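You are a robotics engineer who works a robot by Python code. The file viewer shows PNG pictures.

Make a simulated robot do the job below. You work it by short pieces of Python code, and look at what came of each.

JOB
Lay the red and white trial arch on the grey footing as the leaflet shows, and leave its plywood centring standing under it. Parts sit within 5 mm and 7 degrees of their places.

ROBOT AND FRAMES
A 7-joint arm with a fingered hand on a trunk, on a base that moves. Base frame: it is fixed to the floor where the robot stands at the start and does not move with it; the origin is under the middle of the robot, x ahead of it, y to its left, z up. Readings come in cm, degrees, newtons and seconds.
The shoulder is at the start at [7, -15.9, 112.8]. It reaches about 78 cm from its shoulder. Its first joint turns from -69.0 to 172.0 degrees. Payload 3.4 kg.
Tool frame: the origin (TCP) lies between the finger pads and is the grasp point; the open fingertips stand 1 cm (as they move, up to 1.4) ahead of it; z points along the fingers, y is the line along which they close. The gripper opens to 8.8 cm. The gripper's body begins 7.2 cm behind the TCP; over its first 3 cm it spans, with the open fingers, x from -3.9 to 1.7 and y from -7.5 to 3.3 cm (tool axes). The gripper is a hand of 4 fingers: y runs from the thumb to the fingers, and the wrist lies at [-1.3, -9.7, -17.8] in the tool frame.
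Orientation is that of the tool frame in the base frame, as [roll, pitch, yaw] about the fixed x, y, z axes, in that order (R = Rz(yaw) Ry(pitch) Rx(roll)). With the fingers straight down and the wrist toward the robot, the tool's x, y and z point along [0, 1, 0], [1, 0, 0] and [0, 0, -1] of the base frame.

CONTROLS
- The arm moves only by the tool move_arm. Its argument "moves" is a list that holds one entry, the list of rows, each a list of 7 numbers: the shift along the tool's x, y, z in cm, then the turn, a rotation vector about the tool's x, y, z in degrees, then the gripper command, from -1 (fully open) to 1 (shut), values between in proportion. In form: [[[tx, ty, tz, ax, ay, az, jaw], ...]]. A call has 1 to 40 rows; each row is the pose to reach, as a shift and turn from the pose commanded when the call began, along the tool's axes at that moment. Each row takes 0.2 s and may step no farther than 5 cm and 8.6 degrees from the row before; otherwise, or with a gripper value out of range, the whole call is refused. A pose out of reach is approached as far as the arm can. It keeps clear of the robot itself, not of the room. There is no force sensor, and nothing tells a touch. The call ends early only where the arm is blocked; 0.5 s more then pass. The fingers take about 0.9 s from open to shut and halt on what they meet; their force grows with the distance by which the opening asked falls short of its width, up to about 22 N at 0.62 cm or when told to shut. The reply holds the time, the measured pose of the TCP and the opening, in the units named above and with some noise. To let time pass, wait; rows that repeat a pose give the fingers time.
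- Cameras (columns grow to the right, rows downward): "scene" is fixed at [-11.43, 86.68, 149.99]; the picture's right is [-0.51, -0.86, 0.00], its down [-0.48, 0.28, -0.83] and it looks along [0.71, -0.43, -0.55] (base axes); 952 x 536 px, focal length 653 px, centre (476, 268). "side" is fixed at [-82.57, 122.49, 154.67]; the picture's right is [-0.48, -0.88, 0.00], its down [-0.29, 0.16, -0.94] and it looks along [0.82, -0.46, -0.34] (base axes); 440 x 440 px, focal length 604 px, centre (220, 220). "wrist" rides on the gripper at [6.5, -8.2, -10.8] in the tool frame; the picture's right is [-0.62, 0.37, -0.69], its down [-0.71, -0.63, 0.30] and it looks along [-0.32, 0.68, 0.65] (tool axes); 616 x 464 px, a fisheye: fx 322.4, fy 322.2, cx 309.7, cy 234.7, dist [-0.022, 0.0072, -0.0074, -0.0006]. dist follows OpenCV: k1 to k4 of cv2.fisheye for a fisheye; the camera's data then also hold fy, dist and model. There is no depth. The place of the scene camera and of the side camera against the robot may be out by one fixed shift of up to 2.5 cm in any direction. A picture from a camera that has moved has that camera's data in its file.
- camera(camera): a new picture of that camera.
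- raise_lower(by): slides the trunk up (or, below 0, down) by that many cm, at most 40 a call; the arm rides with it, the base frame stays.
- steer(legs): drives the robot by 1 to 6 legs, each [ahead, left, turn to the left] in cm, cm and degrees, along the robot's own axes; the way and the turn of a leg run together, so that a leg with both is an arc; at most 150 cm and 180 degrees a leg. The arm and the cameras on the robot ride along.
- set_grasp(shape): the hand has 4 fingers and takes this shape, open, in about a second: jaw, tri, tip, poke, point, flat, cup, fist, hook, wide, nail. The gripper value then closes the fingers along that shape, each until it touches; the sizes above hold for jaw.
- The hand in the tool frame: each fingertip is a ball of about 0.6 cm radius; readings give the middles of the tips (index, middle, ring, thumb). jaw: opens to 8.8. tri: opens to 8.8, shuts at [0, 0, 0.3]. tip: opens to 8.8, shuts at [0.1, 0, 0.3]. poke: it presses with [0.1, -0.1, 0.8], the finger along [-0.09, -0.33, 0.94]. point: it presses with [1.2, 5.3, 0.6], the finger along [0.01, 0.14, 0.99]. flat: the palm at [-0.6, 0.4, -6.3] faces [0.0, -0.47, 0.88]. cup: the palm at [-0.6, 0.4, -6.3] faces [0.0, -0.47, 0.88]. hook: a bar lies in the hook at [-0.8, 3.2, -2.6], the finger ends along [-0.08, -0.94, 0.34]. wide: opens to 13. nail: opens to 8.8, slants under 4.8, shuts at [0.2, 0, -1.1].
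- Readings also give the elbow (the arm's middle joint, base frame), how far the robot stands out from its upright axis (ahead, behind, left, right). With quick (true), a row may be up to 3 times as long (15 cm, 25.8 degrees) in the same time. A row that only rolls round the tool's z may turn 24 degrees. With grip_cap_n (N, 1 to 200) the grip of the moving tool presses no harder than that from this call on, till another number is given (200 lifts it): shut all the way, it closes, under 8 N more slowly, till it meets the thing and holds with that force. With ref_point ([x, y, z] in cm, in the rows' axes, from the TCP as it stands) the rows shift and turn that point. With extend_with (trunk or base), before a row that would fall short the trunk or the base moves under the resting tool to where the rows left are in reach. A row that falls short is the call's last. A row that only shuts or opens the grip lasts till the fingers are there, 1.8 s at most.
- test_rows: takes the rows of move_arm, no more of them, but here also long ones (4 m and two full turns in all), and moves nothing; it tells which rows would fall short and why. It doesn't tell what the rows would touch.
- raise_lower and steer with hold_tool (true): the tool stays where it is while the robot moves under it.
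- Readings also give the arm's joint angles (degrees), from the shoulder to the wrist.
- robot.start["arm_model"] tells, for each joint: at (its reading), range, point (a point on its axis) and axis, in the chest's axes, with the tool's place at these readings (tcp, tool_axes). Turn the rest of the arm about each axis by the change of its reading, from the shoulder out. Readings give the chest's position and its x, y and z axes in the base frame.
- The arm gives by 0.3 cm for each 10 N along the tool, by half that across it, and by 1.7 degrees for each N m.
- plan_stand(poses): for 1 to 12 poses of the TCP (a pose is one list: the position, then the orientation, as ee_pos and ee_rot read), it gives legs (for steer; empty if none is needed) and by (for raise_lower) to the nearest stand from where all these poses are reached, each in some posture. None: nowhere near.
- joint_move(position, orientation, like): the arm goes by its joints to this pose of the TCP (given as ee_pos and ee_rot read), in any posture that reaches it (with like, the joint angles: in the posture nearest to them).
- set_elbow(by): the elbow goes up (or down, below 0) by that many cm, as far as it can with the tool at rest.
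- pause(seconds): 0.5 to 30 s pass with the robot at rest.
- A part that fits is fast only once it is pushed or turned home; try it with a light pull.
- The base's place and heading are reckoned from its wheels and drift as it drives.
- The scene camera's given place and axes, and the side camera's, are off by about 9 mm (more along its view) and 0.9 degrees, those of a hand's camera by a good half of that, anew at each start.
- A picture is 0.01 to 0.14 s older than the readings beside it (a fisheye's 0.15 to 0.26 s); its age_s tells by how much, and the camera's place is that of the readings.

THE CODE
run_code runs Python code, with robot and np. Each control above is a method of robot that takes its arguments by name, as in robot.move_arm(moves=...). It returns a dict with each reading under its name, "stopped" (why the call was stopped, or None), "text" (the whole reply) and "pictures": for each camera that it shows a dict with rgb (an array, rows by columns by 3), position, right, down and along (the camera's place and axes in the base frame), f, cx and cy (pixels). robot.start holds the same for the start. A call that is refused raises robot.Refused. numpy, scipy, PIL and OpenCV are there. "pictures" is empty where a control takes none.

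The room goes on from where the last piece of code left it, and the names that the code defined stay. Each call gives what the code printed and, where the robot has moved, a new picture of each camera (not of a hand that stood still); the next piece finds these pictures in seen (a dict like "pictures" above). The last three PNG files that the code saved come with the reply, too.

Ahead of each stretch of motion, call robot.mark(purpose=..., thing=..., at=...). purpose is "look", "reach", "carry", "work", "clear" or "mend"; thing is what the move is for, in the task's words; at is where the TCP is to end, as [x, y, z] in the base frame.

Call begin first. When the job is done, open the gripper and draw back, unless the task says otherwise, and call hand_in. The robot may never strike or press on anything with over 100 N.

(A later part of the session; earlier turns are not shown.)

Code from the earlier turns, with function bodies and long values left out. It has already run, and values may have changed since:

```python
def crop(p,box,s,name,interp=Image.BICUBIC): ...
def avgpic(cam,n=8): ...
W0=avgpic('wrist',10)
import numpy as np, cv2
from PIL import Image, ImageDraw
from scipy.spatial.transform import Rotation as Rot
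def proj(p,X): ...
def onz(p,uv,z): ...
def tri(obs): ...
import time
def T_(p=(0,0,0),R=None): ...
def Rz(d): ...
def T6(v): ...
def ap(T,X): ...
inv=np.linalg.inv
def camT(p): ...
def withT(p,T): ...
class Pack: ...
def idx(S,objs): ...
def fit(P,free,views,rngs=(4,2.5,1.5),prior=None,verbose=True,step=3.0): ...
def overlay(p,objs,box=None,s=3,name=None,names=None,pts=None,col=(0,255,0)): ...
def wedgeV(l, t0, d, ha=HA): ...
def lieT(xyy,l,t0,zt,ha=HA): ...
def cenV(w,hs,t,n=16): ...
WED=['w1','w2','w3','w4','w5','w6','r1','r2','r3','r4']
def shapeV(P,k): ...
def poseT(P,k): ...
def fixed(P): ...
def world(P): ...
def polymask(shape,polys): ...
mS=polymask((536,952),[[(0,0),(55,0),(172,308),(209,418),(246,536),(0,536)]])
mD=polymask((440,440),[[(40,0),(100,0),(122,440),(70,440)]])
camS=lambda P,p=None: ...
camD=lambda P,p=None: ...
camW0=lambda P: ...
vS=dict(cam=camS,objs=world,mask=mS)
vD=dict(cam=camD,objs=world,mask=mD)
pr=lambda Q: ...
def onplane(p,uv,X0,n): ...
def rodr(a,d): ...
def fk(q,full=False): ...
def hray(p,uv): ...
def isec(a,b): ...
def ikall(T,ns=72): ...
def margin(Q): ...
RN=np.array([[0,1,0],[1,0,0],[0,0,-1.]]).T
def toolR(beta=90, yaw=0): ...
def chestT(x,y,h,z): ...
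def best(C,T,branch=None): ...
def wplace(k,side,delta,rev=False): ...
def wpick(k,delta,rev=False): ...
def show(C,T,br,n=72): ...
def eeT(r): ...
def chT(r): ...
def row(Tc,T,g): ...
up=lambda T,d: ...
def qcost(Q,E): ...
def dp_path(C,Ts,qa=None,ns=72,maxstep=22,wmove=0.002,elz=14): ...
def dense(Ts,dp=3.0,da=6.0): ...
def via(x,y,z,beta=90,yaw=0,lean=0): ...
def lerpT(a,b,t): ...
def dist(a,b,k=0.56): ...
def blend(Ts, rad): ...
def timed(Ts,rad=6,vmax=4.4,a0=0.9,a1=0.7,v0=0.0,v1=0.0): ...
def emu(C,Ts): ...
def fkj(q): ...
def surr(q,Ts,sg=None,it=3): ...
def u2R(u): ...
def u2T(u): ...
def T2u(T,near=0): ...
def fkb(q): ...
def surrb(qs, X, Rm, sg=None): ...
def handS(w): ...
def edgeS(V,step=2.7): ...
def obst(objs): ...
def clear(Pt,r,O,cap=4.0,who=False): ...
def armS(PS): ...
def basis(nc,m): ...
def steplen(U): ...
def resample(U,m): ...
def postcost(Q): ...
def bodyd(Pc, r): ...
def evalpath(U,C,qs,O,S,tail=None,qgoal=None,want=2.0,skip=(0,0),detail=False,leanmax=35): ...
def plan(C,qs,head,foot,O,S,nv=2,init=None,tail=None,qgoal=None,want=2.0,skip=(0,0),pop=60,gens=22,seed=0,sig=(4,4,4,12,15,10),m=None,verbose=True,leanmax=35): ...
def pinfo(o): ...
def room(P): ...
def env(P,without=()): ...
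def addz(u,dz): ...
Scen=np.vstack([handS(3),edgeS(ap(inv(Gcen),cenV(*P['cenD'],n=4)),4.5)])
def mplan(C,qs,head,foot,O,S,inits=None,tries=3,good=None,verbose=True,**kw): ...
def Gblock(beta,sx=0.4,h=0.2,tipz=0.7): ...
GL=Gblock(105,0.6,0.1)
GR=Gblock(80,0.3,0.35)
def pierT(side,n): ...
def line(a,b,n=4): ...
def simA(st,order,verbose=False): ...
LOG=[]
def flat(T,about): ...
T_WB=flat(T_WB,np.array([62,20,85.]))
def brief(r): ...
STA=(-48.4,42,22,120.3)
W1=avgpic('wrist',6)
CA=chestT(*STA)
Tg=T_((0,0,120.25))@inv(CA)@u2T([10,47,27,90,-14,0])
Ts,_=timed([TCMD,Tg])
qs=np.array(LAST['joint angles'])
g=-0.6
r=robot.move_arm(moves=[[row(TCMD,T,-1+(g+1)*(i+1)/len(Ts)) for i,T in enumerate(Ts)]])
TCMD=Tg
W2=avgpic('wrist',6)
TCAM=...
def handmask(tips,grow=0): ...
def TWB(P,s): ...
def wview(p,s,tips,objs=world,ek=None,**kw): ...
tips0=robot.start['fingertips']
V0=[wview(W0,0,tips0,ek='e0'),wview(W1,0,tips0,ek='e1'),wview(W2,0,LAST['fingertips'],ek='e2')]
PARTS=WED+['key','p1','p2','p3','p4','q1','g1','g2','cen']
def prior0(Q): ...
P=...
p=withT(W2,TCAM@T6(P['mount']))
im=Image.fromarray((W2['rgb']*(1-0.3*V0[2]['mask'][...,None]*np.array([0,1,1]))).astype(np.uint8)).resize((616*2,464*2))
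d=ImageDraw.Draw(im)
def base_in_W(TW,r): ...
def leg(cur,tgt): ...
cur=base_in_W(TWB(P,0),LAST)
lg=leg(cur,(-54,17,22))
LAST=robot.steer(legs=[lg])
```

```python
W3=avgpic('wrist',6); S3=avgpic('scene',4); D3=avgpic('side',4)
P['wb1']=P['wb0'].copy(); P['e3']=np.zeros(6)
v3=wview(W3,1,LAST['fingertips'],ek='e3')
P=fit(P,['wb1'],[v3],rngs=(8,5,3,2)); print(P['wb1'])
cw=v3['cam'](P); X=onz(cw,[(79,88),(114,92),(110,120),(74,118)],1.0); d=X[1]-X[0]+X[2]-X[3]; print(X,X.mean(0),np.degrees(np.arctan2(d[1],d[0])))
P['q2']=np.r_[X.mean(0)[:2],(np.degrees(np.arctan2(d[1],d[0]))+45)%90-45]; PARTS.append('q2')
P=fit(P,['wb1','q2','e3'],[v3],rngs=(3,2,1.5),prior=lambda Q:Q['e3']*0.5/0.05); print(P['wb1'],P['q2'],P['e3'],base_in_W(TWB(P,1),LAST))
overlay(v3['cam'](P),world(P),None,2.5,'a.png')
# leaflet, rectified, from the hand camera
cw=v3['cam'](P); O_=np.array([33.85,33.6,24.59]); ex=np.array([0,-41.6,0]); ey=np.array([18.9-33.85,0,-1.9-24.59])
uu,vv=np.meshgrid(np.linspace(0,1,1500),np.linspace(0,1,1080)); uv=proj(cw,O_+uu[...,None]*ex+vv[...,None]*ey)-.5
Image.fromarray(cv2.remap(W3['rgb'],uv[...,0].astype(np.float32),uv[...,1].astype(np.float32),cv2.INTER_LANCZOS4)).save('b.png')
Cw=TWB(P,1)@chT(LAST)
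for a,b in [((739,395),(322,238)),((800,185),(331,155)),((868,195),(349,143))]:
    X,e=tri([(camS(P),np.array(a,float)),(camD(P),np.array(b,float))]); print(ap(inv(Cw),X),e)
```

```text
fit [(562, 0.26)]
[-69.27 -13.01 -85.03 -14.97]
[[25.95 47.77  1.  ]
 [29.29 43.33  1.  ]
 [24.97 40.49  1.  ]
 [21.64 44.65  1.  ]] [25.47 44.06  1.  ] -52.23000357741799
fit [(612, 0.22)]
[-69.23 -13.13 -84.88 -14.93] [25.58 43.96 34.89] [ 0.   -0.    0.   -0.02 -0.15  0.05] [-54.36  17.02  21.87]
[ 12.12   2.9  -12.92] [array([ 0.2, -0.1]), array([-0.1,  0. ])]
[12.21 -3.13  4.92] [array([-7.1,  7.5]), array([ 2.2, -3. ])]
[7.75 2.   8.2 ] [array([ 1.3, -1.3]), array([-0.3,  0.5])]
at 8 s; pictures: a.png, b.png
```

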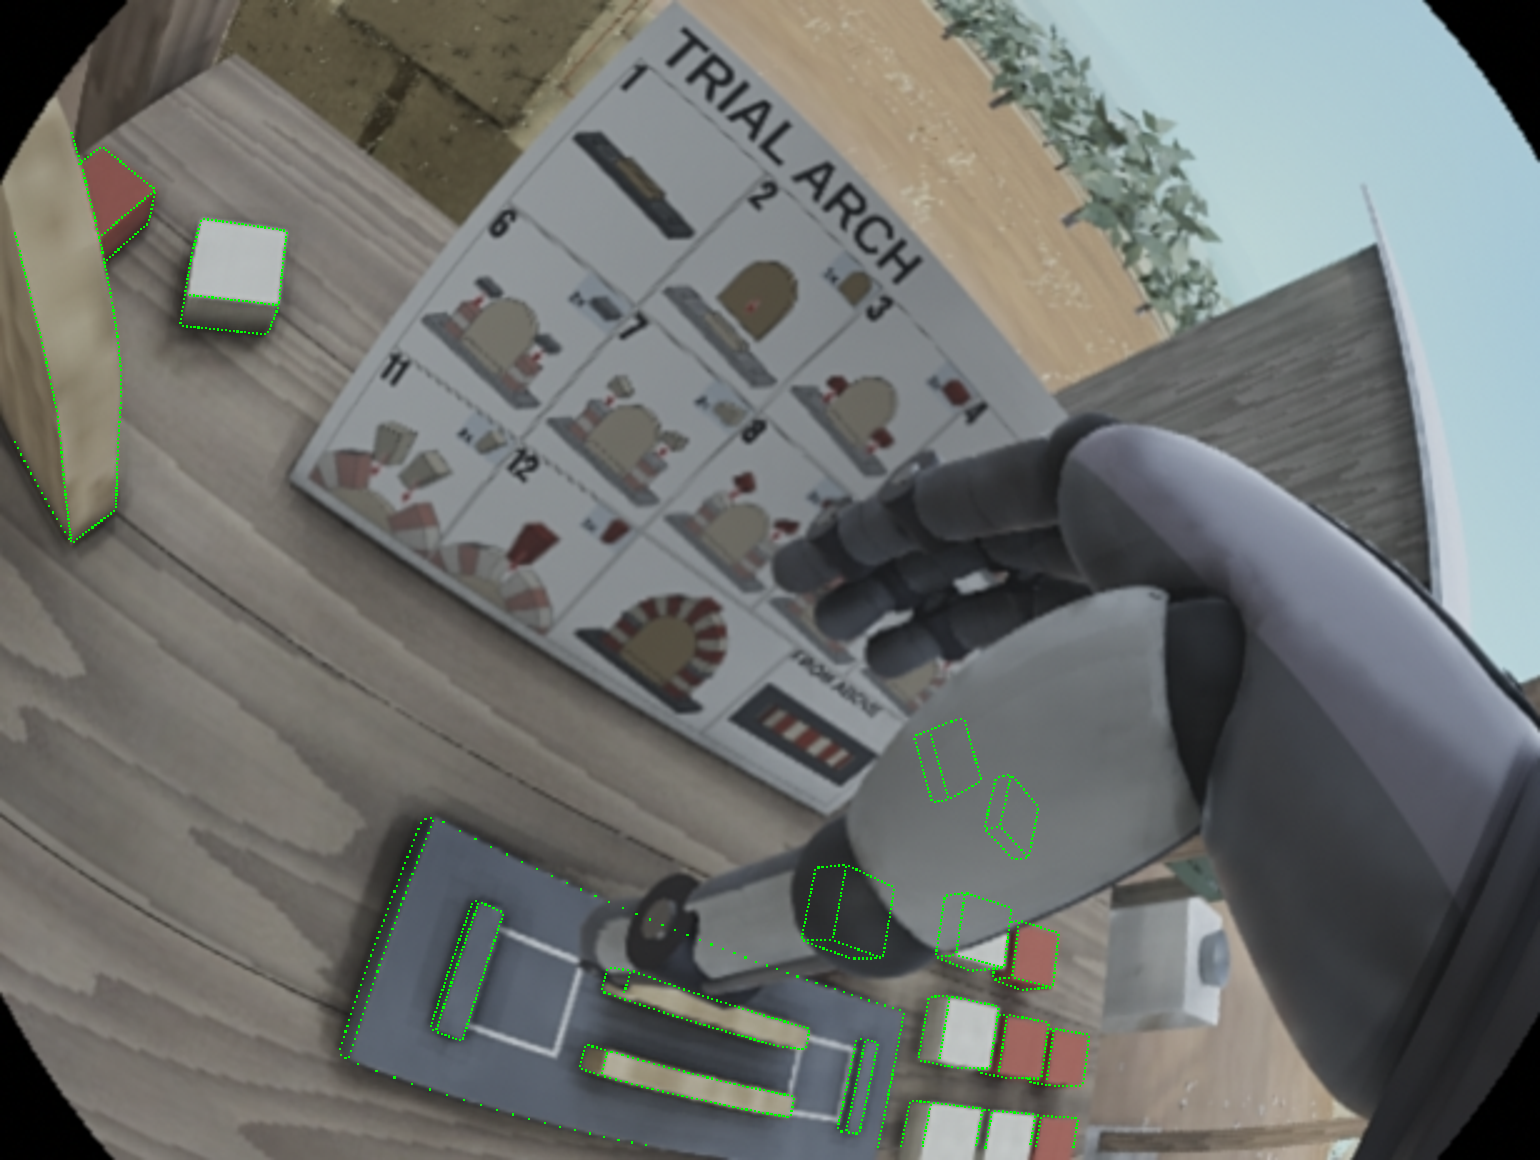

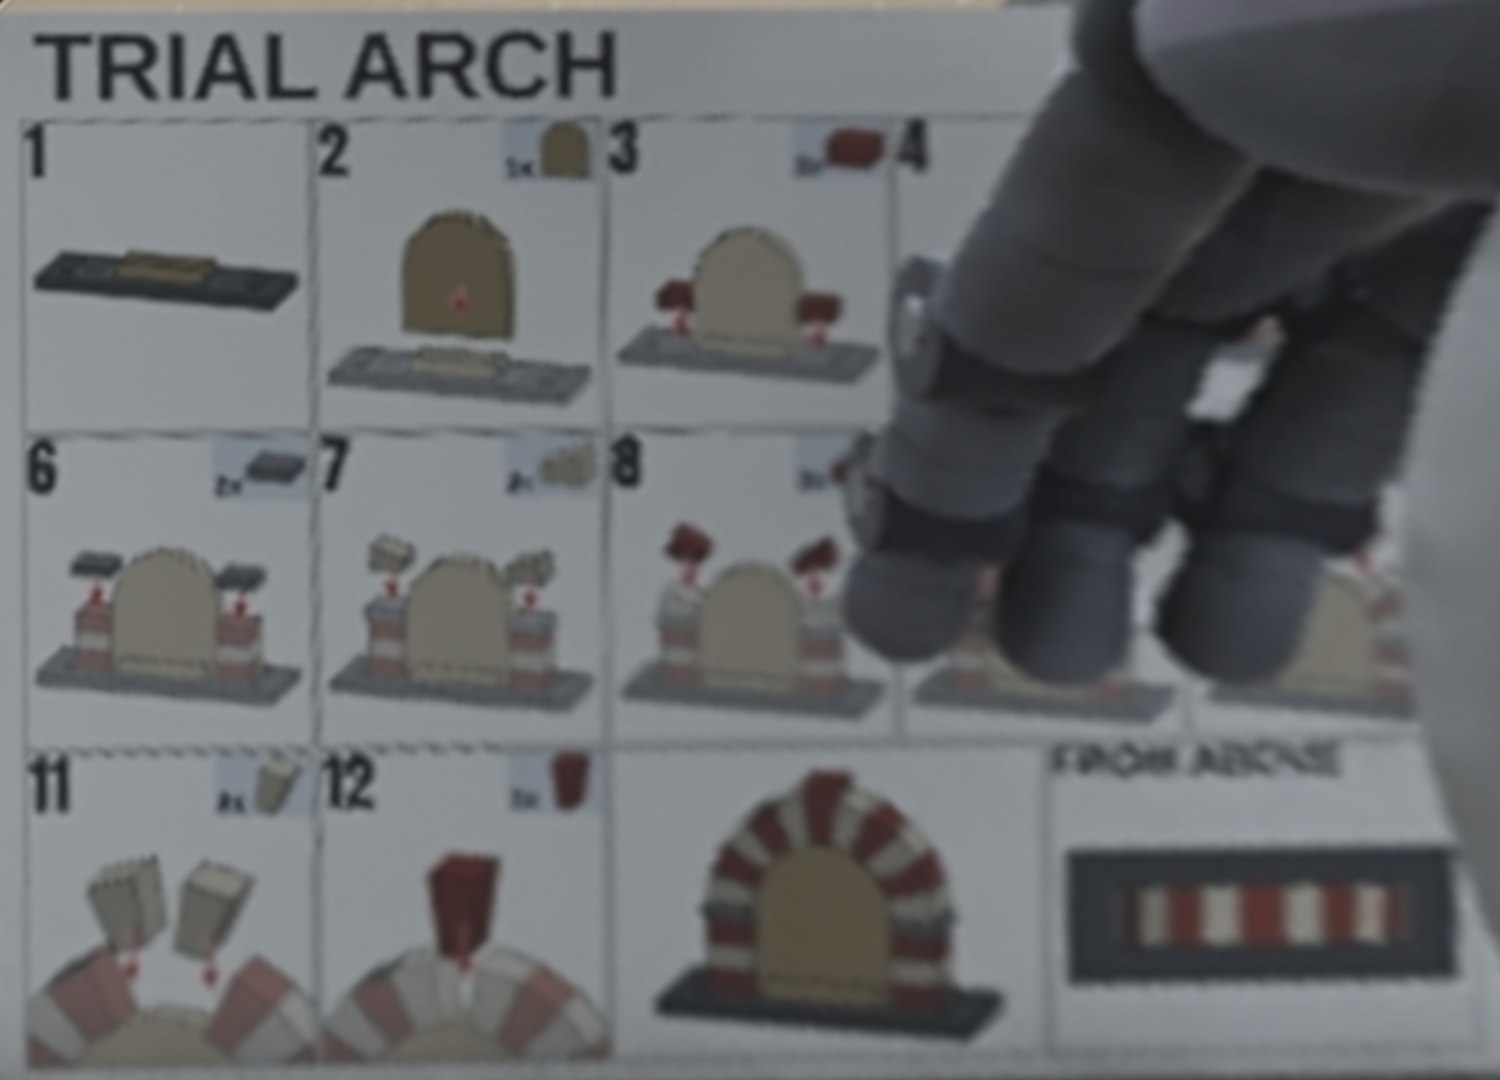

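```python
BODY=np.array([1.,0.,11.5,9.5])
def simA(st,order,verbose=False):
    C=chestT(*st); Pq=dict(P); a=np.array([12.5,49,14.2,90,-18.6,0]); b=np.array([0,0,19.5,90,0,0.]); costs=[]
    Tn=inv(chT(LAST))@eeT(LAST)
    q=surr(LAST['joint angles'],dense([Tn,inv(C)@u2T(addz(a,6)),inv(C)@u2T(a)])[1:])[0][-1]
    kw=dict(tries=3,good=45,verbose=verbose,gens=16,pop=50)
    o=mplan(C,q,[a,addz(a,2),addz(a,4.5)],[addz(b,2.5),b],env(Pq,['cen']),Scen,inits=[[[13,40,20,88,0,15],[12,12,20,100,12,5]]],tail=line(b,addz(b,-3.3),1),**kw)
    q=o['qtail']; u=addz(b,-3.3); Pq['cen']=np.zeros(6); costs.append(o['cost']-o['L'])
    for k,side,n,G,dy in order:
        g=T2u(poseT(Pq,k)@T_(R=Rz(dy))@G); pl=T2u(pierT(side,n)@G)
        o=mplan(C,q,[u,addz(u,2),addz(u,4.5)],[addz(g,7),addz(g,5)],env(Pq),handS(7.4),tail=line(addz(g,5),g,2),**kw); q=o['qtail']; costs.append(o['cost']-o['L'])
        S=np.vstack([handS(5.5),edgeS(ap(inv(G),shapeV(Pq,k)))])
        o=mplan(C,q,[g,addz(g,2),addz(g,4)],[addz(pl,4)+[0,np.sign(pl[1]),0,0,0,0],addz(pl,1.5)],env(Pq,[k]),S,tail=line(addz(pl,1.5),pl,1),**kw); q=o['qtail']; costs.append(o['cost']-o['L'])
        u=pl; Pq[k]=np.r_[pierT(side,n)[:3,3],0,0,0]
    return np.int32(costs)
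t=time.time()
GL2=Gblock(110,0.6,0.0); GR2=Gblock(72,0.3,0.5)
for st in [(-47.4,39.2,30,120.3),(-46.5,41,25,120.3),(-46,39.5,24,120.3)]:
    print(st,simA(st,[('p3','L',0,GL,0),('p4','R',0,GR,0),('q1','R',1,GR,0),('q2','L',1,GL2,0)]),simA(st,[('p3','L',0,GL,0),('p4','R',0,GR,0),('q1','L',1,GL,0),('q2','R',1,GR2,-90)]),time.time()-t)
```

```text
(-47.4, 39.2, 30, 120.3) [45 43 36 35 33 64 59 31 26] [45 43 36 35 33 41 44 33 35] 40.154335260391235
(-46.5, 41, 25, 120.3) [43 36 35 33 46 70 61 30 20] [43 36 35 33 46 31 44 33 43] 75.28353643417358
(-46, 39.5, 24, 120.3) [41 38 36 33 41 56 53 29 25] [41 38 36 33 41 38 42 33 39] 111.1103847026825
at 8 s; pictures: none, as the robot has not moved
```

```python
cur=base_in_W(TWB(P,1),LAST); lg=leg(cur,(-46.8,39.5,27)); print(cur,lg)
LAST=robot.steer(legs=[lg]); print(LAST['text']); print(base_in_W(TWB(P,1),LAST))
W4=avgpic('wrist',6)
P['wb2']=P['wb1'].copy(); P['e4']=np.zeros(6)
v4=wview(W4,2,LAST['fingertips'],ek='e4')
P=fit(P,['wb2'],[v4],rngs=(10,6,3,2)); print(P['wb2'],base_in_W(TWB(P,2),LAST))
overlay(v4['cam'](P),world(P),None,2.5,'a.png');
```

```text
[-54.36  17.02  21.87] [16.188250303071904, 17.348071062101038, 5.1275547928605505]
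clock: 9.7
ee_pos: [61.36, 81.58, 111.98]
ee_rot: [179.9, -0.1, 96.1]
gripper_width: 7.2
shape: jaw
fingertips: [[0.54, 4.07, 0.43], [-0.94, 4.06, 0.25], [-2.37, 4.22, -0.03], [-0.03, -4.14, 0.37]]
joint angles: [138.8, 32.9, 41.6, 98.6, 89.1, 68.2, -88.3]
elbow: [46.44, 51.47, 137.53]
trunk travel left (down, up): [-82.5, 1.5]
robot x, y, heading: [8.03, 56.51, 42.3]
stands out: [61.0, 25.9, 25.1, 37.2]
chest position: [8.36, 56.72, 120.14]
chest axes: [[0.7422, 0.6702, -0.0013], [-0.6702, 0.7422, 0.0004], [0.0012, 0.0006, 1.0]]
[-46.91  39.4   27.37]
fit [(424, 0.43)]
[-69.53 -12.9  -84.87 -15.08] [-47.07  39.57  27.22]
at 10 s; pictures: scene, wrist, side, a.png
```

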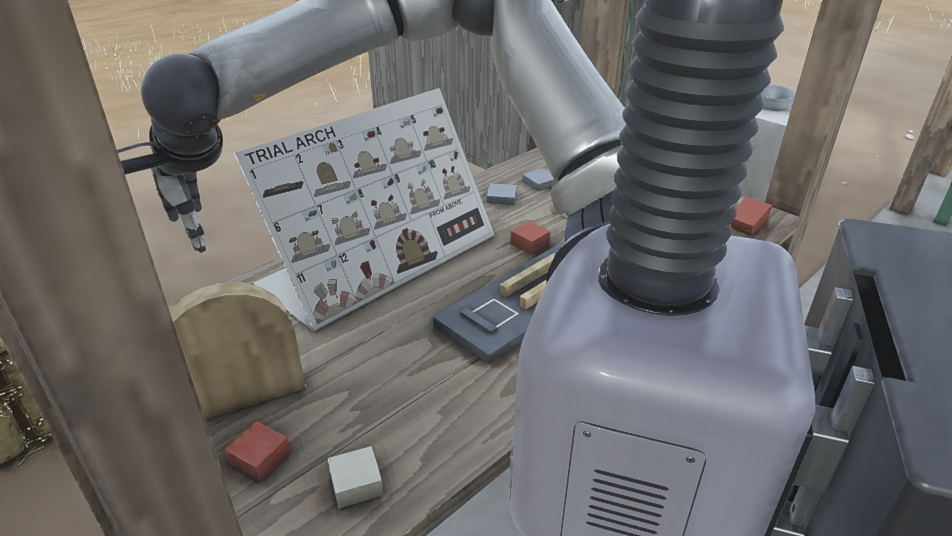

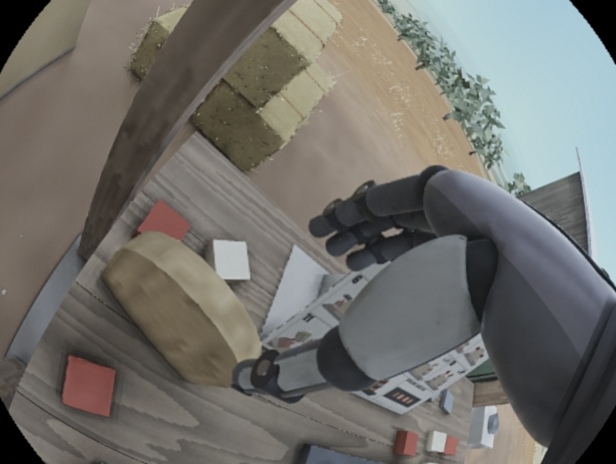

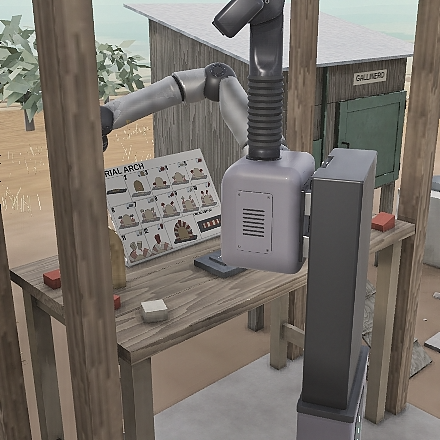

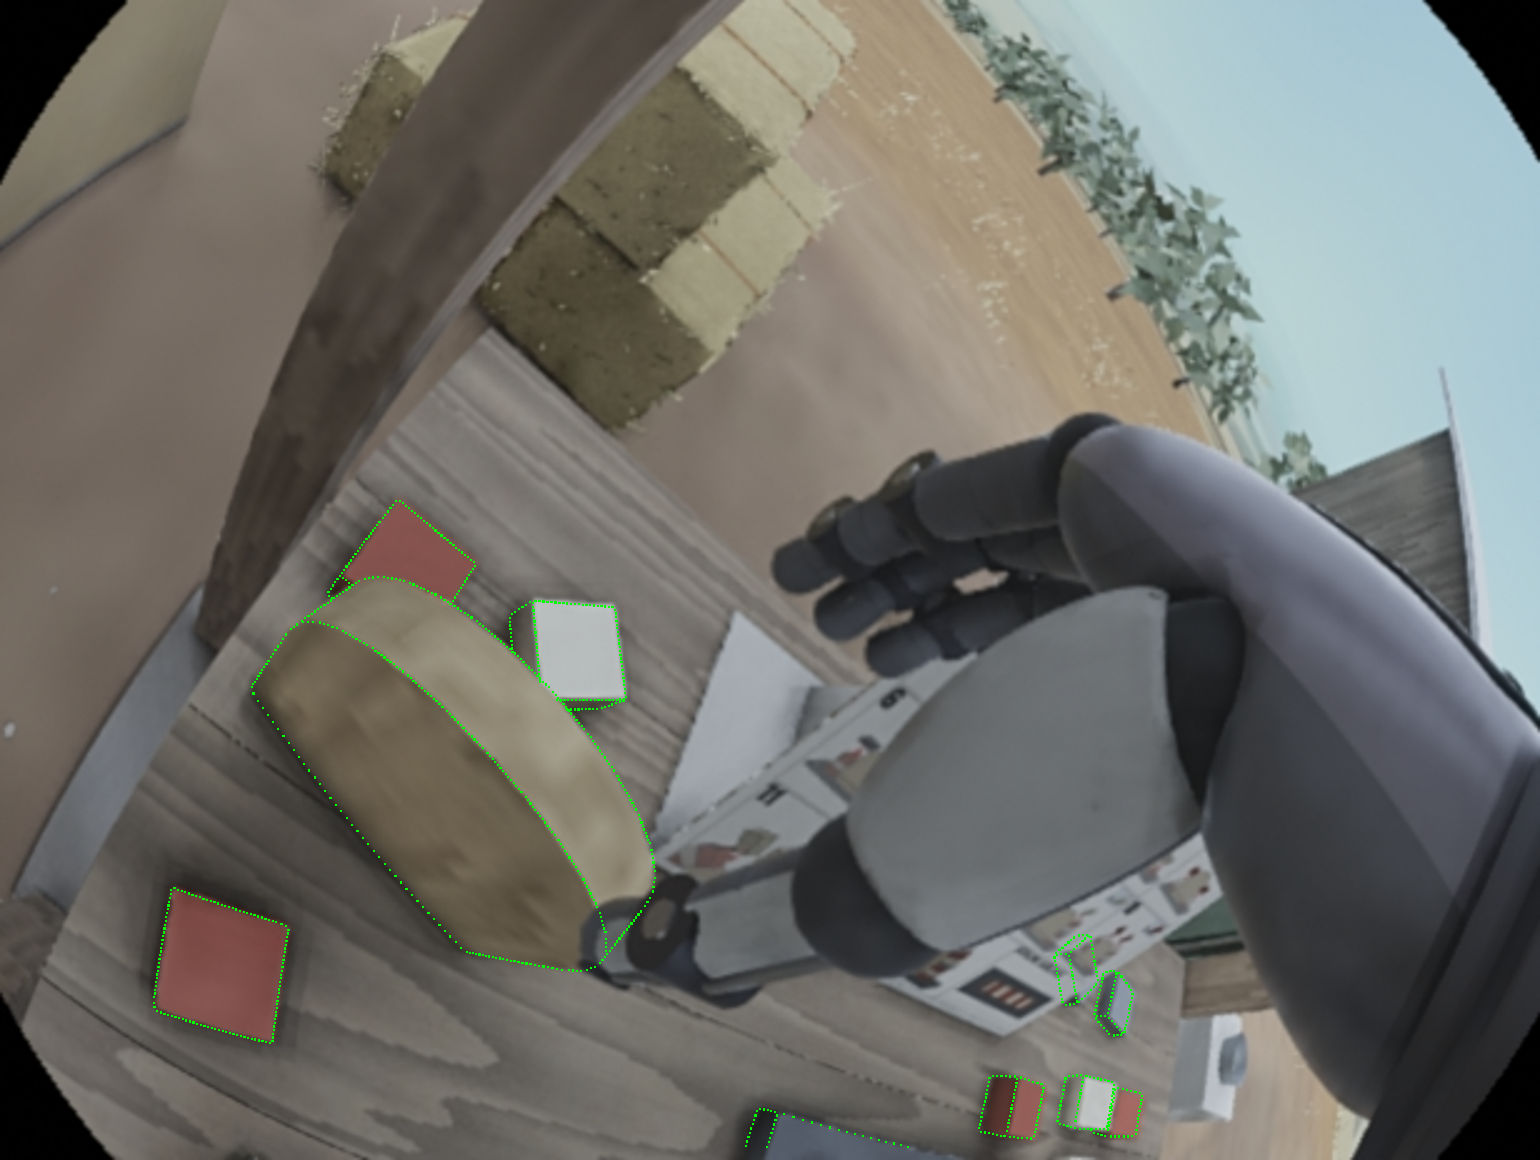

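```python
def handmask(tips,grow=0):
    m=polymask((464,616),[[(420,165),(450,162),(540,205),(616,270),(616,464),(530,464),(485,385),(478,335),(420,372),(350,395),(325,385),(312,355),(325,320),(370,268),(400,248),(400,200)]]).astype(np.uint8)
    p=withT(W0,TCAM@T6(P.get('mount',np.zeros(6)))); tp=np.array(tips,float)+[[0,.35,0]]*3+0 if False else np.array(tips,float)+np.array([[0,.35,0]]*3+[[0,-.35,0]]); u=proj(p,tp)
    ip=lambda a:tuple(int(x) for x in a)
    for i,(k,b) in enumerate(zip([(362,196),(372,218),(385,240)],[(432,186),(430,215),(420,245)])):
        kk=0.45*np.array(k)+0.55*(u[i]+[36,-22]); cv2.line(m,ip(u[i]),ip(kk),1,32+grow); cv2.line(m,ip(kk),ip(b),1,44+grow)
    kk=u[3]*0.75+0.25*np.array([340,358])+[0,3]; cv2.line(m,ip(u[3]),ip(kk),1,44+grow); cv2.line(m,ip(kk),(340,362),1,60+grow)
    return m>0
def poseK(P,part,key):
    v=P[key]
    if len(v)==6: return T6(v)
    return poseT({**P,part:v},part)
def toolW(P,v):   # true tool pose in W for a wrist view
    return TWB(P,v['s'])@camT(v['p'])@T6(P['mount'])@T6(P[v['ek']])@inv(TCAM@T6(P['mount']))
STATE={k:k for k in PARTS}
LEAF=room(P)['leaf']
def mkobjs(state,held=None,v=None):
    state=dict(state)
    def f(Q):
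        o=fixed(Q); o['leaf']=LEAF
        for k,key in state.items():
            if held and k==held[0]: o[k]=ap(toolW(Q,v)@inv(T6(Q[held[1]])@held[2]),shapeV(Q,k))
            else: o[k]=ap(poseK(Q,k,key),shapeV(Q,k))
        return o
    return f
def world(Q): return {k:v for k,v in mkobjs(STATE)(Q).items() if k!='leaf'}
NE=[0]
def mkview(p,s,tips,held=None,state=None):
    ek='e%d'%NE[0]; NE[0]+=1; P[ek]=np.zeros(6); v=dict(p=p,s=s,ek=ek,mask=handmask(tips),held=held,state=dict(state or STATE),tips=tips)
    v['cam']=lambda Q:withT(p,TWB(Q,s)@camT(p)@T6(Q['mount'])@T6(Q[ek])); v['objs']=mkobjs(v['state'],held,v); v['names']=[k for k in v['objs'](P) if k!='leaf']
    return v
tipsA=LAST['fingertips']
VW=[mkview(W0,0,tips0),mkview(W1,0,tips0),mkview(W2,0,tipsA),mkview(W3,1,tipsA),mkview(W4,2,tipsA)]
ob0=mkobjs(STATE); nm=[k for k in ob0(P) if k!='leaf']
vS=dict(cam=camS,objs=ob0,mask=mS,names=nm); vD=dict(cam=camD,objs=ob0,mask=mD,names=nm)
ESD=np.array([.03,.03,.03,.06,.06,.06])
def mkprior(views,extra=None):
    def f(Q):
        r=[Q['mount'][:3]*0.5/0.4,Q['mount'][3:]*0.5/0.4]+[Q[v['ek']]*0.5/ESD for v in views if 'ek' in v]
        if extra: r.append(extra(Q))
        return np.concatenate(r)
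    return f
t=time.time()
P=fit(P,PARTS+['cenD','ft','kerb','bat','pier','imp','wed','keyd','cS','cD','mount','wb0','wb1','wb2']+[v['ek'] for v in VW],[vS,vD]+VW,rngs=(2,1.5),prior=mkprior(VW),step=4)
for k in ['cenD','cen','ft','kerb','bat','pier','imp','wed','keyd','cS','mount','wb0','wb1','wb2','p3','p4','q1','q2']+[v['ek'] for v in VW]: print(k,P[k],fit.sd[k])
print(time.time()-t)
```

```text
fit [(928, 0.12), (361, 0.14), (779, 0.13), (714, 0.13), (453, 0.14), (453, 0.15), (303, 0.18)]
cenD [16.68 10.61  2.94] [0.09 0.06 0.02]
cen [ 12.26  48.67 -18.46] [0.07 0.24 0.1 ]
ft [12.83 37.49  1.81] [0.06 0.18 0.02]
kerb [ 6.86  1.44  0.8  14.66] [0.06 0.02 0.02 0.07]
bat [ 1.41 13.75  2.19  2.25] [0.01 0.08 0.02 0.01]
pier [5.42 5.42 2.82] [0.03 0.03 0.03]
imp [5.94 5.91 1.69] [0.05 0.05 0.04]
wed [5.38 2.25 5.45] [0.03 0.02 0.03]
keyd [7.13 2.22 5.38] [0.05 0.05 0.04]
cS [-0.08 -0.72  1.15 -0.43  0.11 -0.1 ] [0.13 0.09 0.55 0.05 0.06 0.03]
mount [ 0.31  0.23  0.22  0.05 -0.35 -0.06] [0.32 0.23 0.32 0.23 0.11 0.23]
wb0 [-68.13 -12.93 -85.25 -14.61] [0.33 0.23 0.45 0.34]
wb1 [-69.05 -13.16 -85.13 -14.86] [0.2  0.28 0.44 0.34]
wb2 [-69.32 -13.33 -85.19 -14.97] [0.3  0.35 0.45 0.35]
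p3 [ 1.45 52.19 15.58] [0.04 0.26 0.33]
p4 [22.87 53.81  0.75] [0.12 0.27 0.61]
q1 [-10.3   45.67 -23.94] [0.06 0.23 0.44]
q2 [25.3  43.73 34.96] [0.13 0.22 0.51]
e0 [ 0.02  0.01 -0.02 -0.03  0.07 -0.02] [0.03 0.03 0.03 0.04 0.04 0.04]
e1 [-0.01 -0.01  0.    0.04 -0.01  0.03] [0.03 0.03 0.03 0.04 0.04 0.04]
e2 [-0.01  0.01  0.01 -0.02 -0.03 -0.05] [0.03 0.03 0.03 0.05 0.06 0.05]
e3 [ 0.   -0.    0.    0.02 -0.    0.02] [0.03 0.03 0.03 0.05 0.04 0.05]
e4 [ 0.   -0.    0.   -0.   -0.04  0.01] [0.03 0.03 0.03 0.05 0.04 0.05]
45.831461906433105
at 10 s; pictures: none, as the robot has not moved
```

```python
STAND=2; CAMS=[]
def toolB(p): return camT(p)@inv(TCAM)
CURP=W4
def now(): return TWB(P,STAND)@toolB(CURP)
def chestW(): return TWB(P,STAND)@chT(LAST)
def qnow(): return np.array(LAST['joint angles'])
def gv(w): return float(np.clip(1-2*w/8.9,-1,1))
GRIP=-0.6
def rows_for(Ts,gs,Tc=None):
    Tc=now() if Tc is None else Tc
    gs=[gs]*len(Ts) if np.isscalar(gs) else gs
    return [row(Tc,T,g) for T,g in zip(Ts,gs)]
def test(Ts,Tc=None):
    if len(Ts)>40: Ts=[Ts[int(round(i))] for i in np.linspace(0,len(Ts)-1,40)]
    return robot.test_rows(moves=[rows_for(Ts,GRIP,Tc)])['text'].split('\n')[0][:260]
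def go(Ts,gs=None,Tc=None,**kw):
    global LAST,CURP,GRIP,TC
    gs=GRIP if gs is None else gs; gs=[gs]*len(Ts) if np.isscalar(gs) else list(gs)
    Tc=now() if Tc is None else Tc; qs=qnow(); Ci=inv(chestW()); pred=surr(qs,[Ci@T for T in Ts])[0][-1]
    for i in range(0,len(Ts),40):
        r=robot.move_arm(moves=[rows_for(Ts[i:i+40],gs[i:i+40],Tc)],**kw); Tc=Ts[min(i+39,len(Ts)-1)]; LAST=r
        if r['stopped']: break
    TC=Tc; GRIP=gs[-1]; LOG.append((qs,[Ci@T for T in Ts],qnow()))
    CURP=r['pictures']['wrist'] if 'wrist' in r['pictures'] else robot.camera(camera='wrist')['pictures']['wrist']
    CAMS.append(inv(eeT(r))@camT(CURP)); e=inv(Ts[-1])@now()
    print('t',r['clock'],'rows',len(Ts),'W',T2u(now()),'w',r['gripper_width'],'q',r['joint angles'],'dq',np.int32(qnow()-pred),'err',e[:3,3],np.degrees(Rot.from_matrix(e[:3,:3]).as_rotvec()),'stopped',r['stopped'])
    return r
def look(held=None,n=6):
    global CURP
    robot.camera(camera='wrist'); CURP=avgpic('wrist',n); v=mkview(CURP,STAND,LAST['fingertips'],held); VW.append(v); return v
hc=P['cenD'][1]+P['cenD'][0]/2
Gcen=T_((0,0.3,hc-3.0),toolR())
Tg=poseT(P,'cen')@Gcen; print(T2u(now()),T2u(Tg))
Ts,_=timed([now(),up(Tg,5.5),Tg],rad=4,vmax=3)
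print(test(Ts))
robot.mark(purpose='reach',thing='plywood centring',at=[float(v) for v in (inv(TWB(P,STAND))@Tg)[:3,3]])
go(Ts,np.linspace(GRIP,gv(6.0),len(Ts)))
v=look(); overlay(v['cam'](P),world(P),None,2.5,'a.png');
```

```text
[10.81 49.67 26.88 90.16 -8.95  0.11] [ 12.35  48.95  14.14  90.   -18.46  -0.  ]
every row is in reach
t 11.9 rows 9 W [ 12.48  48.88  14.1   89.59 -18.41  -0.14] w 5.86 q [124.2, 27.9, 35.3, 96.0, 79.1, 61.5, -68.1] dq [0 0 0 0 0 0 0] err [-0.03  0.15  0.04] [ 0.14  0.41 -0.05] stopped None
at 12 s; pictures: scene, wrist, side, a.png
```

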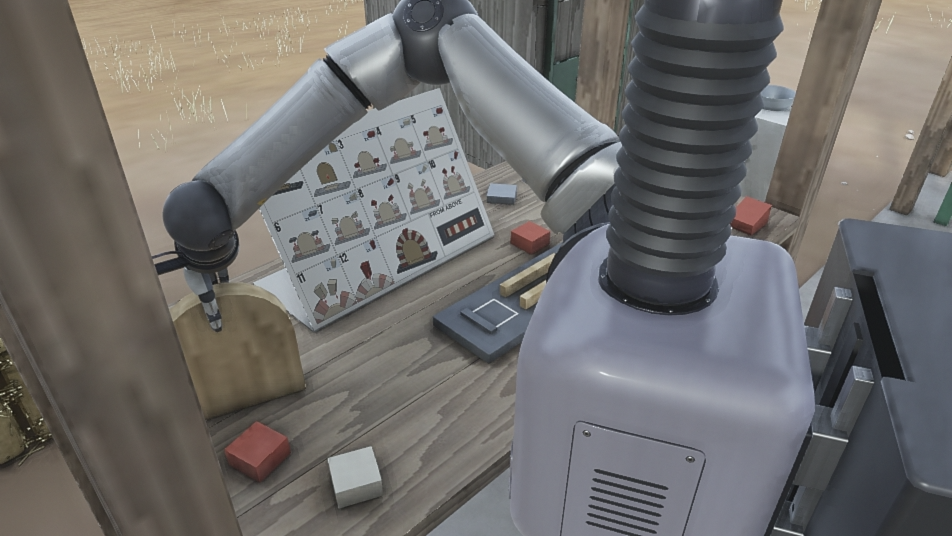

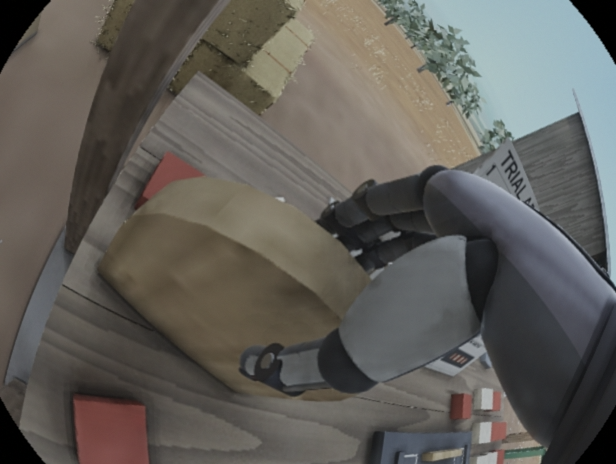

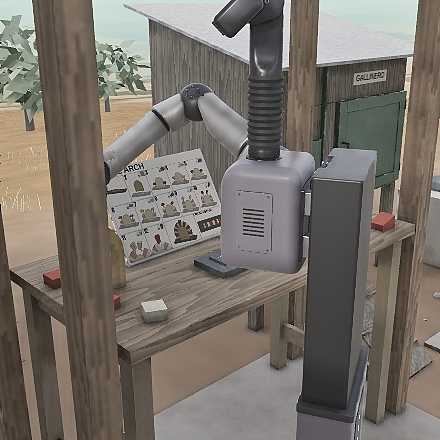

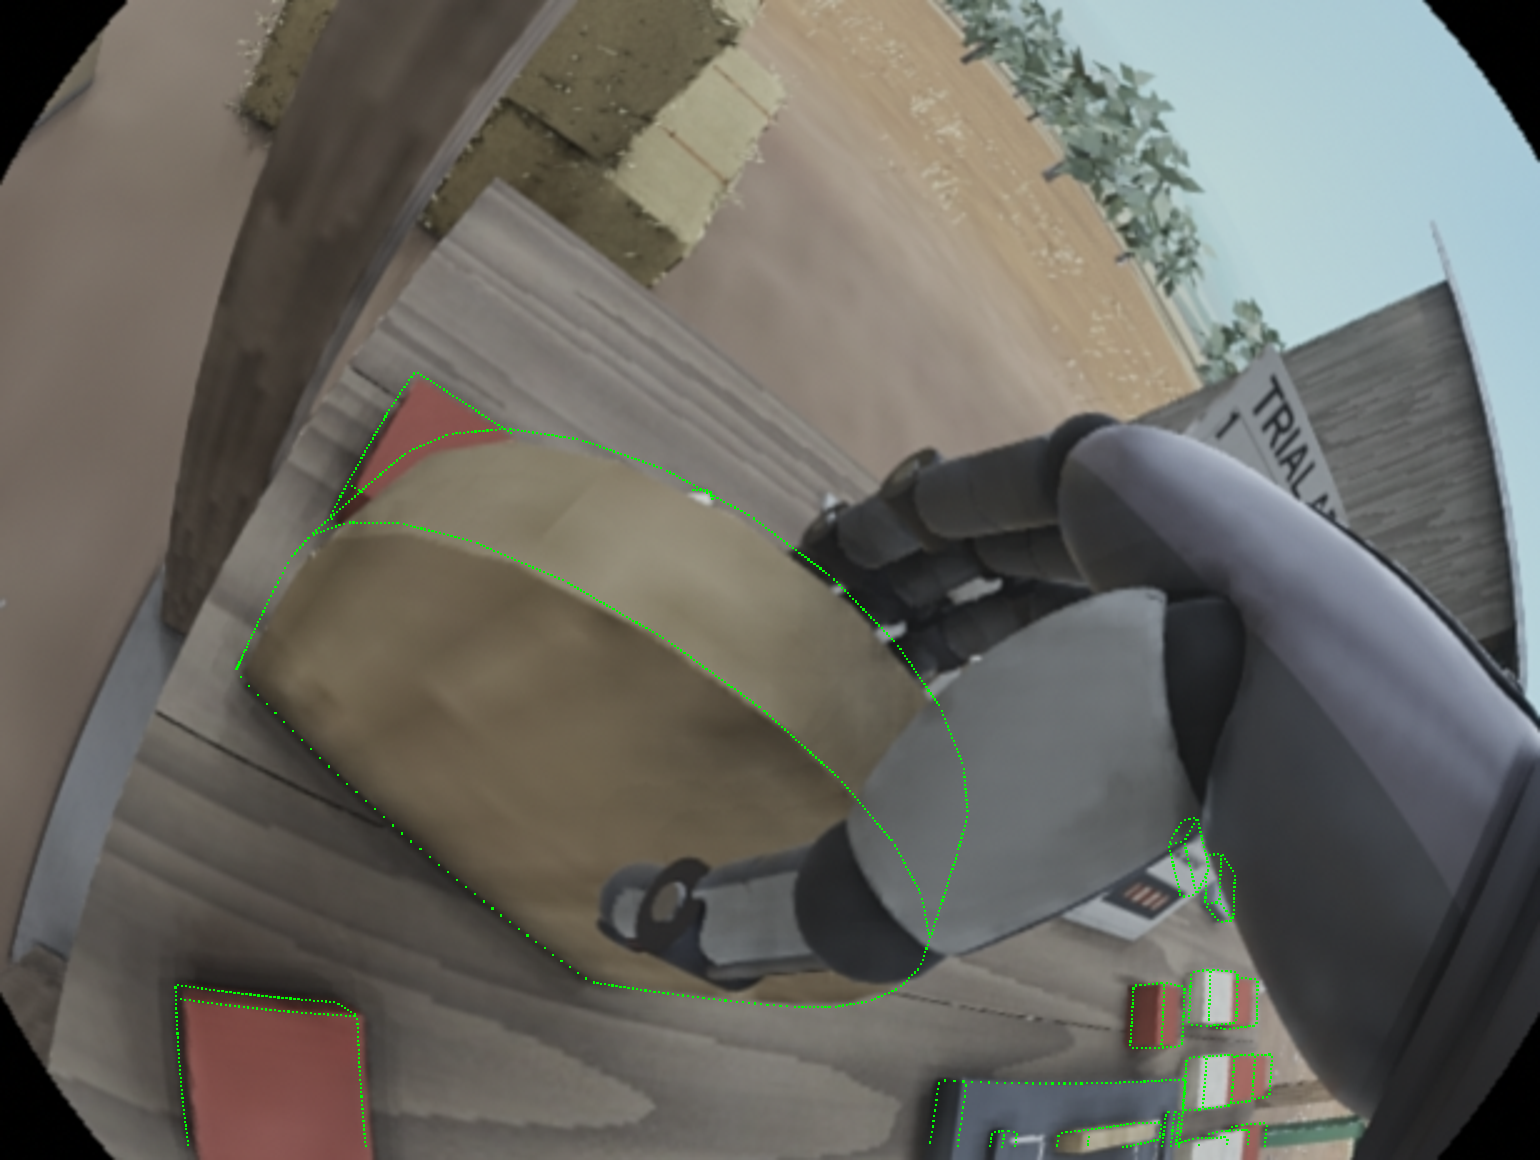

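```python
P=fit(P,[v['ek']],[v],rngs=(8,5,3,2)); print(P[v['ek']])
ALLD=['cenD','ft','kerb','bat','pier','imp','wed','keyd','cS','cD','mount','wb0','wb1','wb2']
Pbak=dict(P)
_cenV=cenV
def cenV(w,hs,t,n=None): return _cenV(w,hs,t,n or NCEN)
for NCEN in (11,16,22):
    Q=fit(Pbak,['cenD','cen',v['ek'],VW[4]['ek']],[dict(vS,names=['cen']),VW[4],v],rngs=(3,2,1.5),step=2)
    rr=[r[[s[0]=='cen' for s in o[4]]] for r,o in zip(fit.rs,fit.obs)]; print(NCEN,Q['cenD'],[ (len(r),round(float(np.mean(np.minimum(np.abs(r),1.5))),3)) for r in rr])
im=CURP['rgbf'][150:420,80:400]; im=np.clip((im-50)*2.2,0,255).astype(np.uint8); crop(im,(0,0,320,270),4.5,'a.png');
```

```text
fit [(527, 0.22)]
[-0.08 -0.18 -0.42 -0.02  0.2  -0.16]
fit [(184, 0.11), (606, 0.17), (778, 0.18)]
11 [16.72 10.62  2.93] [(184, 0.179), (245, 0.186), (330, 0.239)]
fit [(176, 0.17), (600, 0.19), (777, 0.21)]
16 [16.69 10.6   2.93] [(176, 0.226), (240, 0.232), (330, 0.384)]
fit [(172, 0.17), (592, 0.18), (767, 0.22)]
22 [16.67 10.59  2.94] [(172, 0.223), (231, 0.22), (320, 0.381)]
at 12 s; pictures: a.png
```

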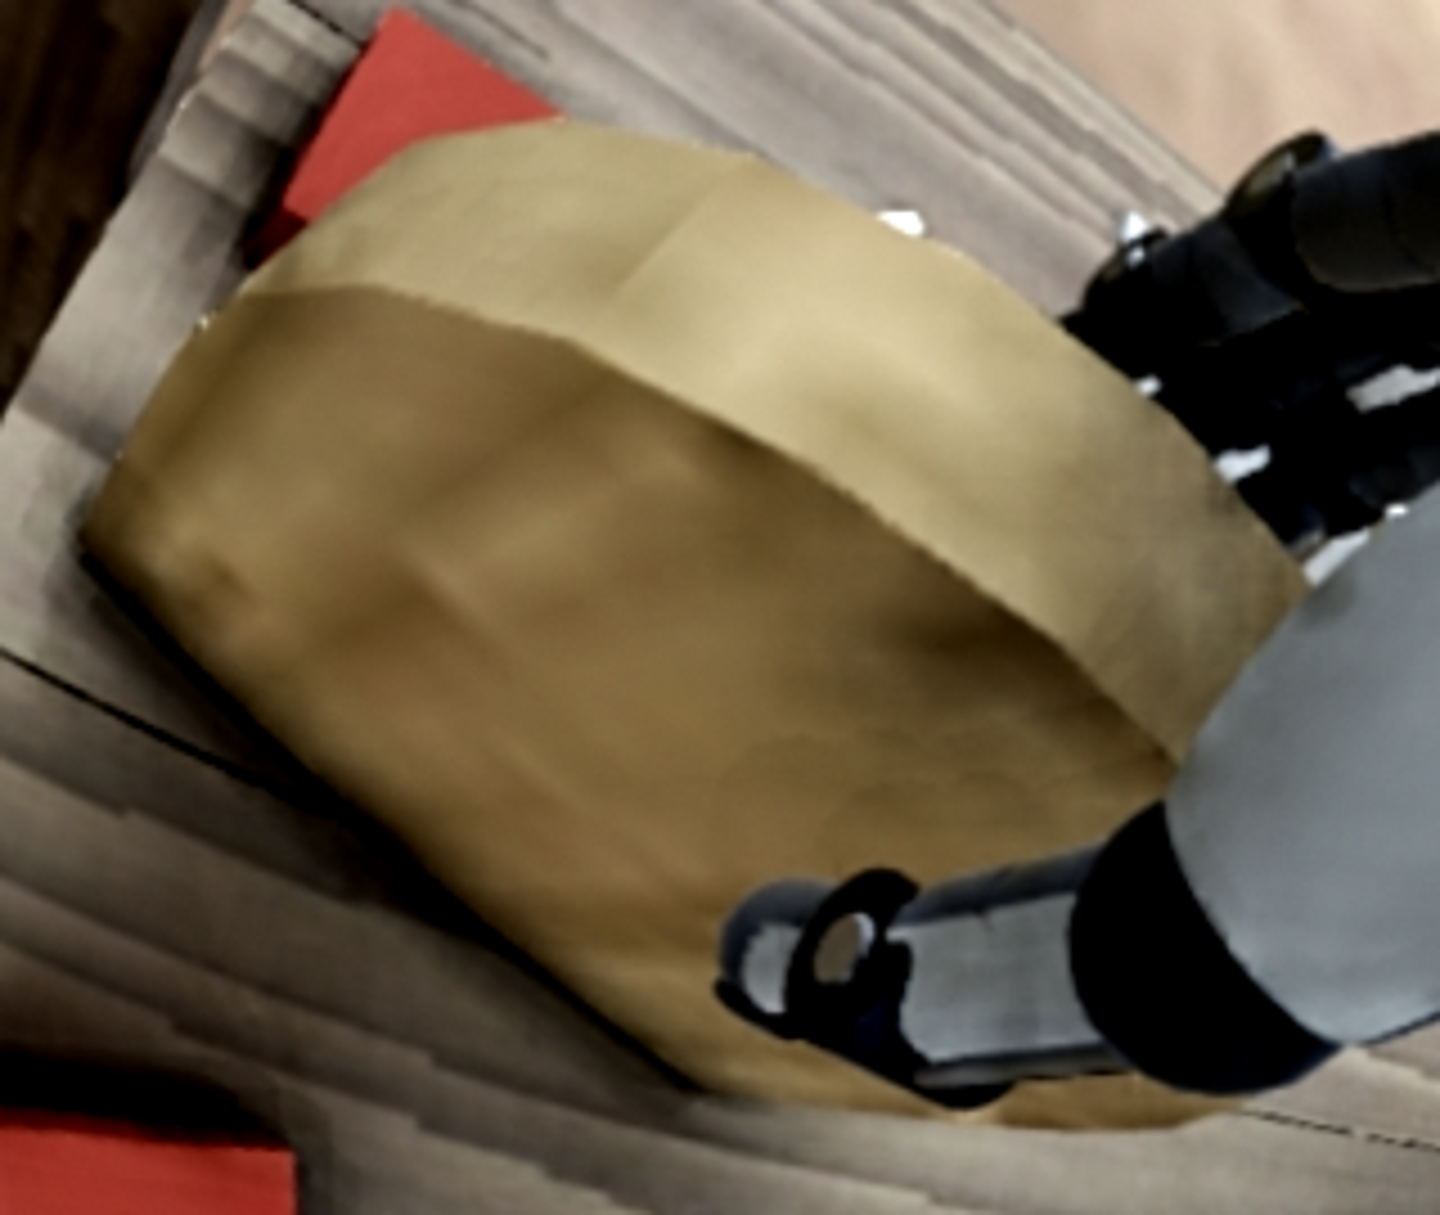

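```python
NCEN=11
t=time.time()
def gfit(free,views,rngs=(2,1.5),extra=None,step=4,**kw):
    global P
    P=fit(P,list(free)+[v['ek'] for v in views if 'ek' in v],views,rngs=rngs,prior=mkprior(views,extra),step=step,**kw)
def pr(*ks):
    for k in ks: print(k,P[k],'+-',fit.sd[k] if k in fit.sd else '')
gfit(PARTS+ALLD,[vS,vD]+VW)
pr('cenD','cen','ft','kerb','bat','pier','imp','wed','keyd','cS','mount','wb0','wb1','wb2','w1','w4','r3',*[v['ek'] for v in VW])
print(time.time()-t)
print('tool in centring frame',T2u(inv(poseT(P,'cen'))@toolW(P,v)))
print([c[:3,3] for c in CAMS])
overlay(v['cam'](P),world(P),None,2.5,'a.png');
```

```text
fit [(929, 0.11), (360, 0.14), (778, 0.13), (711, 0.14), (450, 0.13), (453, 0.14), (302, 0.18), (406, 0.18)]
cenD [16.84 10.68  2.96] +- [0.05 0.05 0.01]
cen [ 12.32  49.03 -18.31] +- [0.05 0.15 0.06]
ft [12.93 37.76  1.79] +- [0.04 0.12 0.02]
kerb [ 6.92  1.46  0.81 14.76] +- [0.06 0.02 0.02 0.05]
bat [ 1.41 13.84  2.2   2.27] +- [0.01 0.06 0.01 0.01]
pier [5.47 5.44 2.83] +- [0.02 0.02 0.02]
imp [5.99 5.94 1.74] +- [0.04 0.05 0.04]
wed [5.42 2.26 5.49] +- [0.02 0.02 0.02]
keyd [7.18 2.23 5.42] +- [0.04 0.05 0.04]
cS [-0.1  -0.65  0.35 -0.37  0.08 -0.07] +- [0.12 0.09 0.34 0.05 0.06 0.03]
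mount [-0.02  0.36  0.13  0.2  -0.26 -0.11] +- [0.3  0.19 0.31 0.21 0.1  0.2 ]
wb0 [-68.19 -13.12 -84.8  -14.75] +- [0.24 0.18 0.42 0.3 ]
wb1 [-68.99 -13.01 -84.67 -14.97] +- [0.16 0.26 0.42 0.31]
wb2 [-69.24 -12.87 -84.57 -15.  ] +- [0.26 0.3  0.41 0.31]
w1 [ 14.94 -26.75  -0.1 ] +- [0.05 0.09 0.52]
w4 [-12.   -26.7   -0.09] +- [0.04 0.08 0.41]
r3 [  5.93 -45.62  -0.23] +- [0.04 0.14 0.54]
e0 [ 0.01 -0.01 -0.01 -0.01  0.   -0.02] +- [0.03 0.03 0.02 0.04 0.04 0.04]
e1 [-0.01 -0.02 -0.02  0.07 -0.06  0.05] +- [0.03 0.03 0.03 0.04 0.04 0.04]
e2 [ 0.01  0.01  0.04 -0.02  0.05 -0.03] +- [0.03 0.03 0.03 0.05 0.05 0.05]
e3 [ 0.   -0.    0.    0.03 -0.05  0.05] +- [0.03 0.03 0.03 0.05 0.04 0.05]
e4 [ 0.05  0.08  0.11 -0.03 -0.05  0.03] +- [0.03 0.03 0.03 0.04 0.04 0.04]
e5 [-0.05 -0.06 -0.12 -0.04  0.11 -0.09] +- [0.03 0.03 0.03 0.04 0.04 0.04]
63.04294013977051
tool in centring frame [ 0.12  0.43 16.59 89.73 -0.13 -0.12]
[array([  6.45,  -8.25, -10.82])]
at 12 s; pictures: a.png
```

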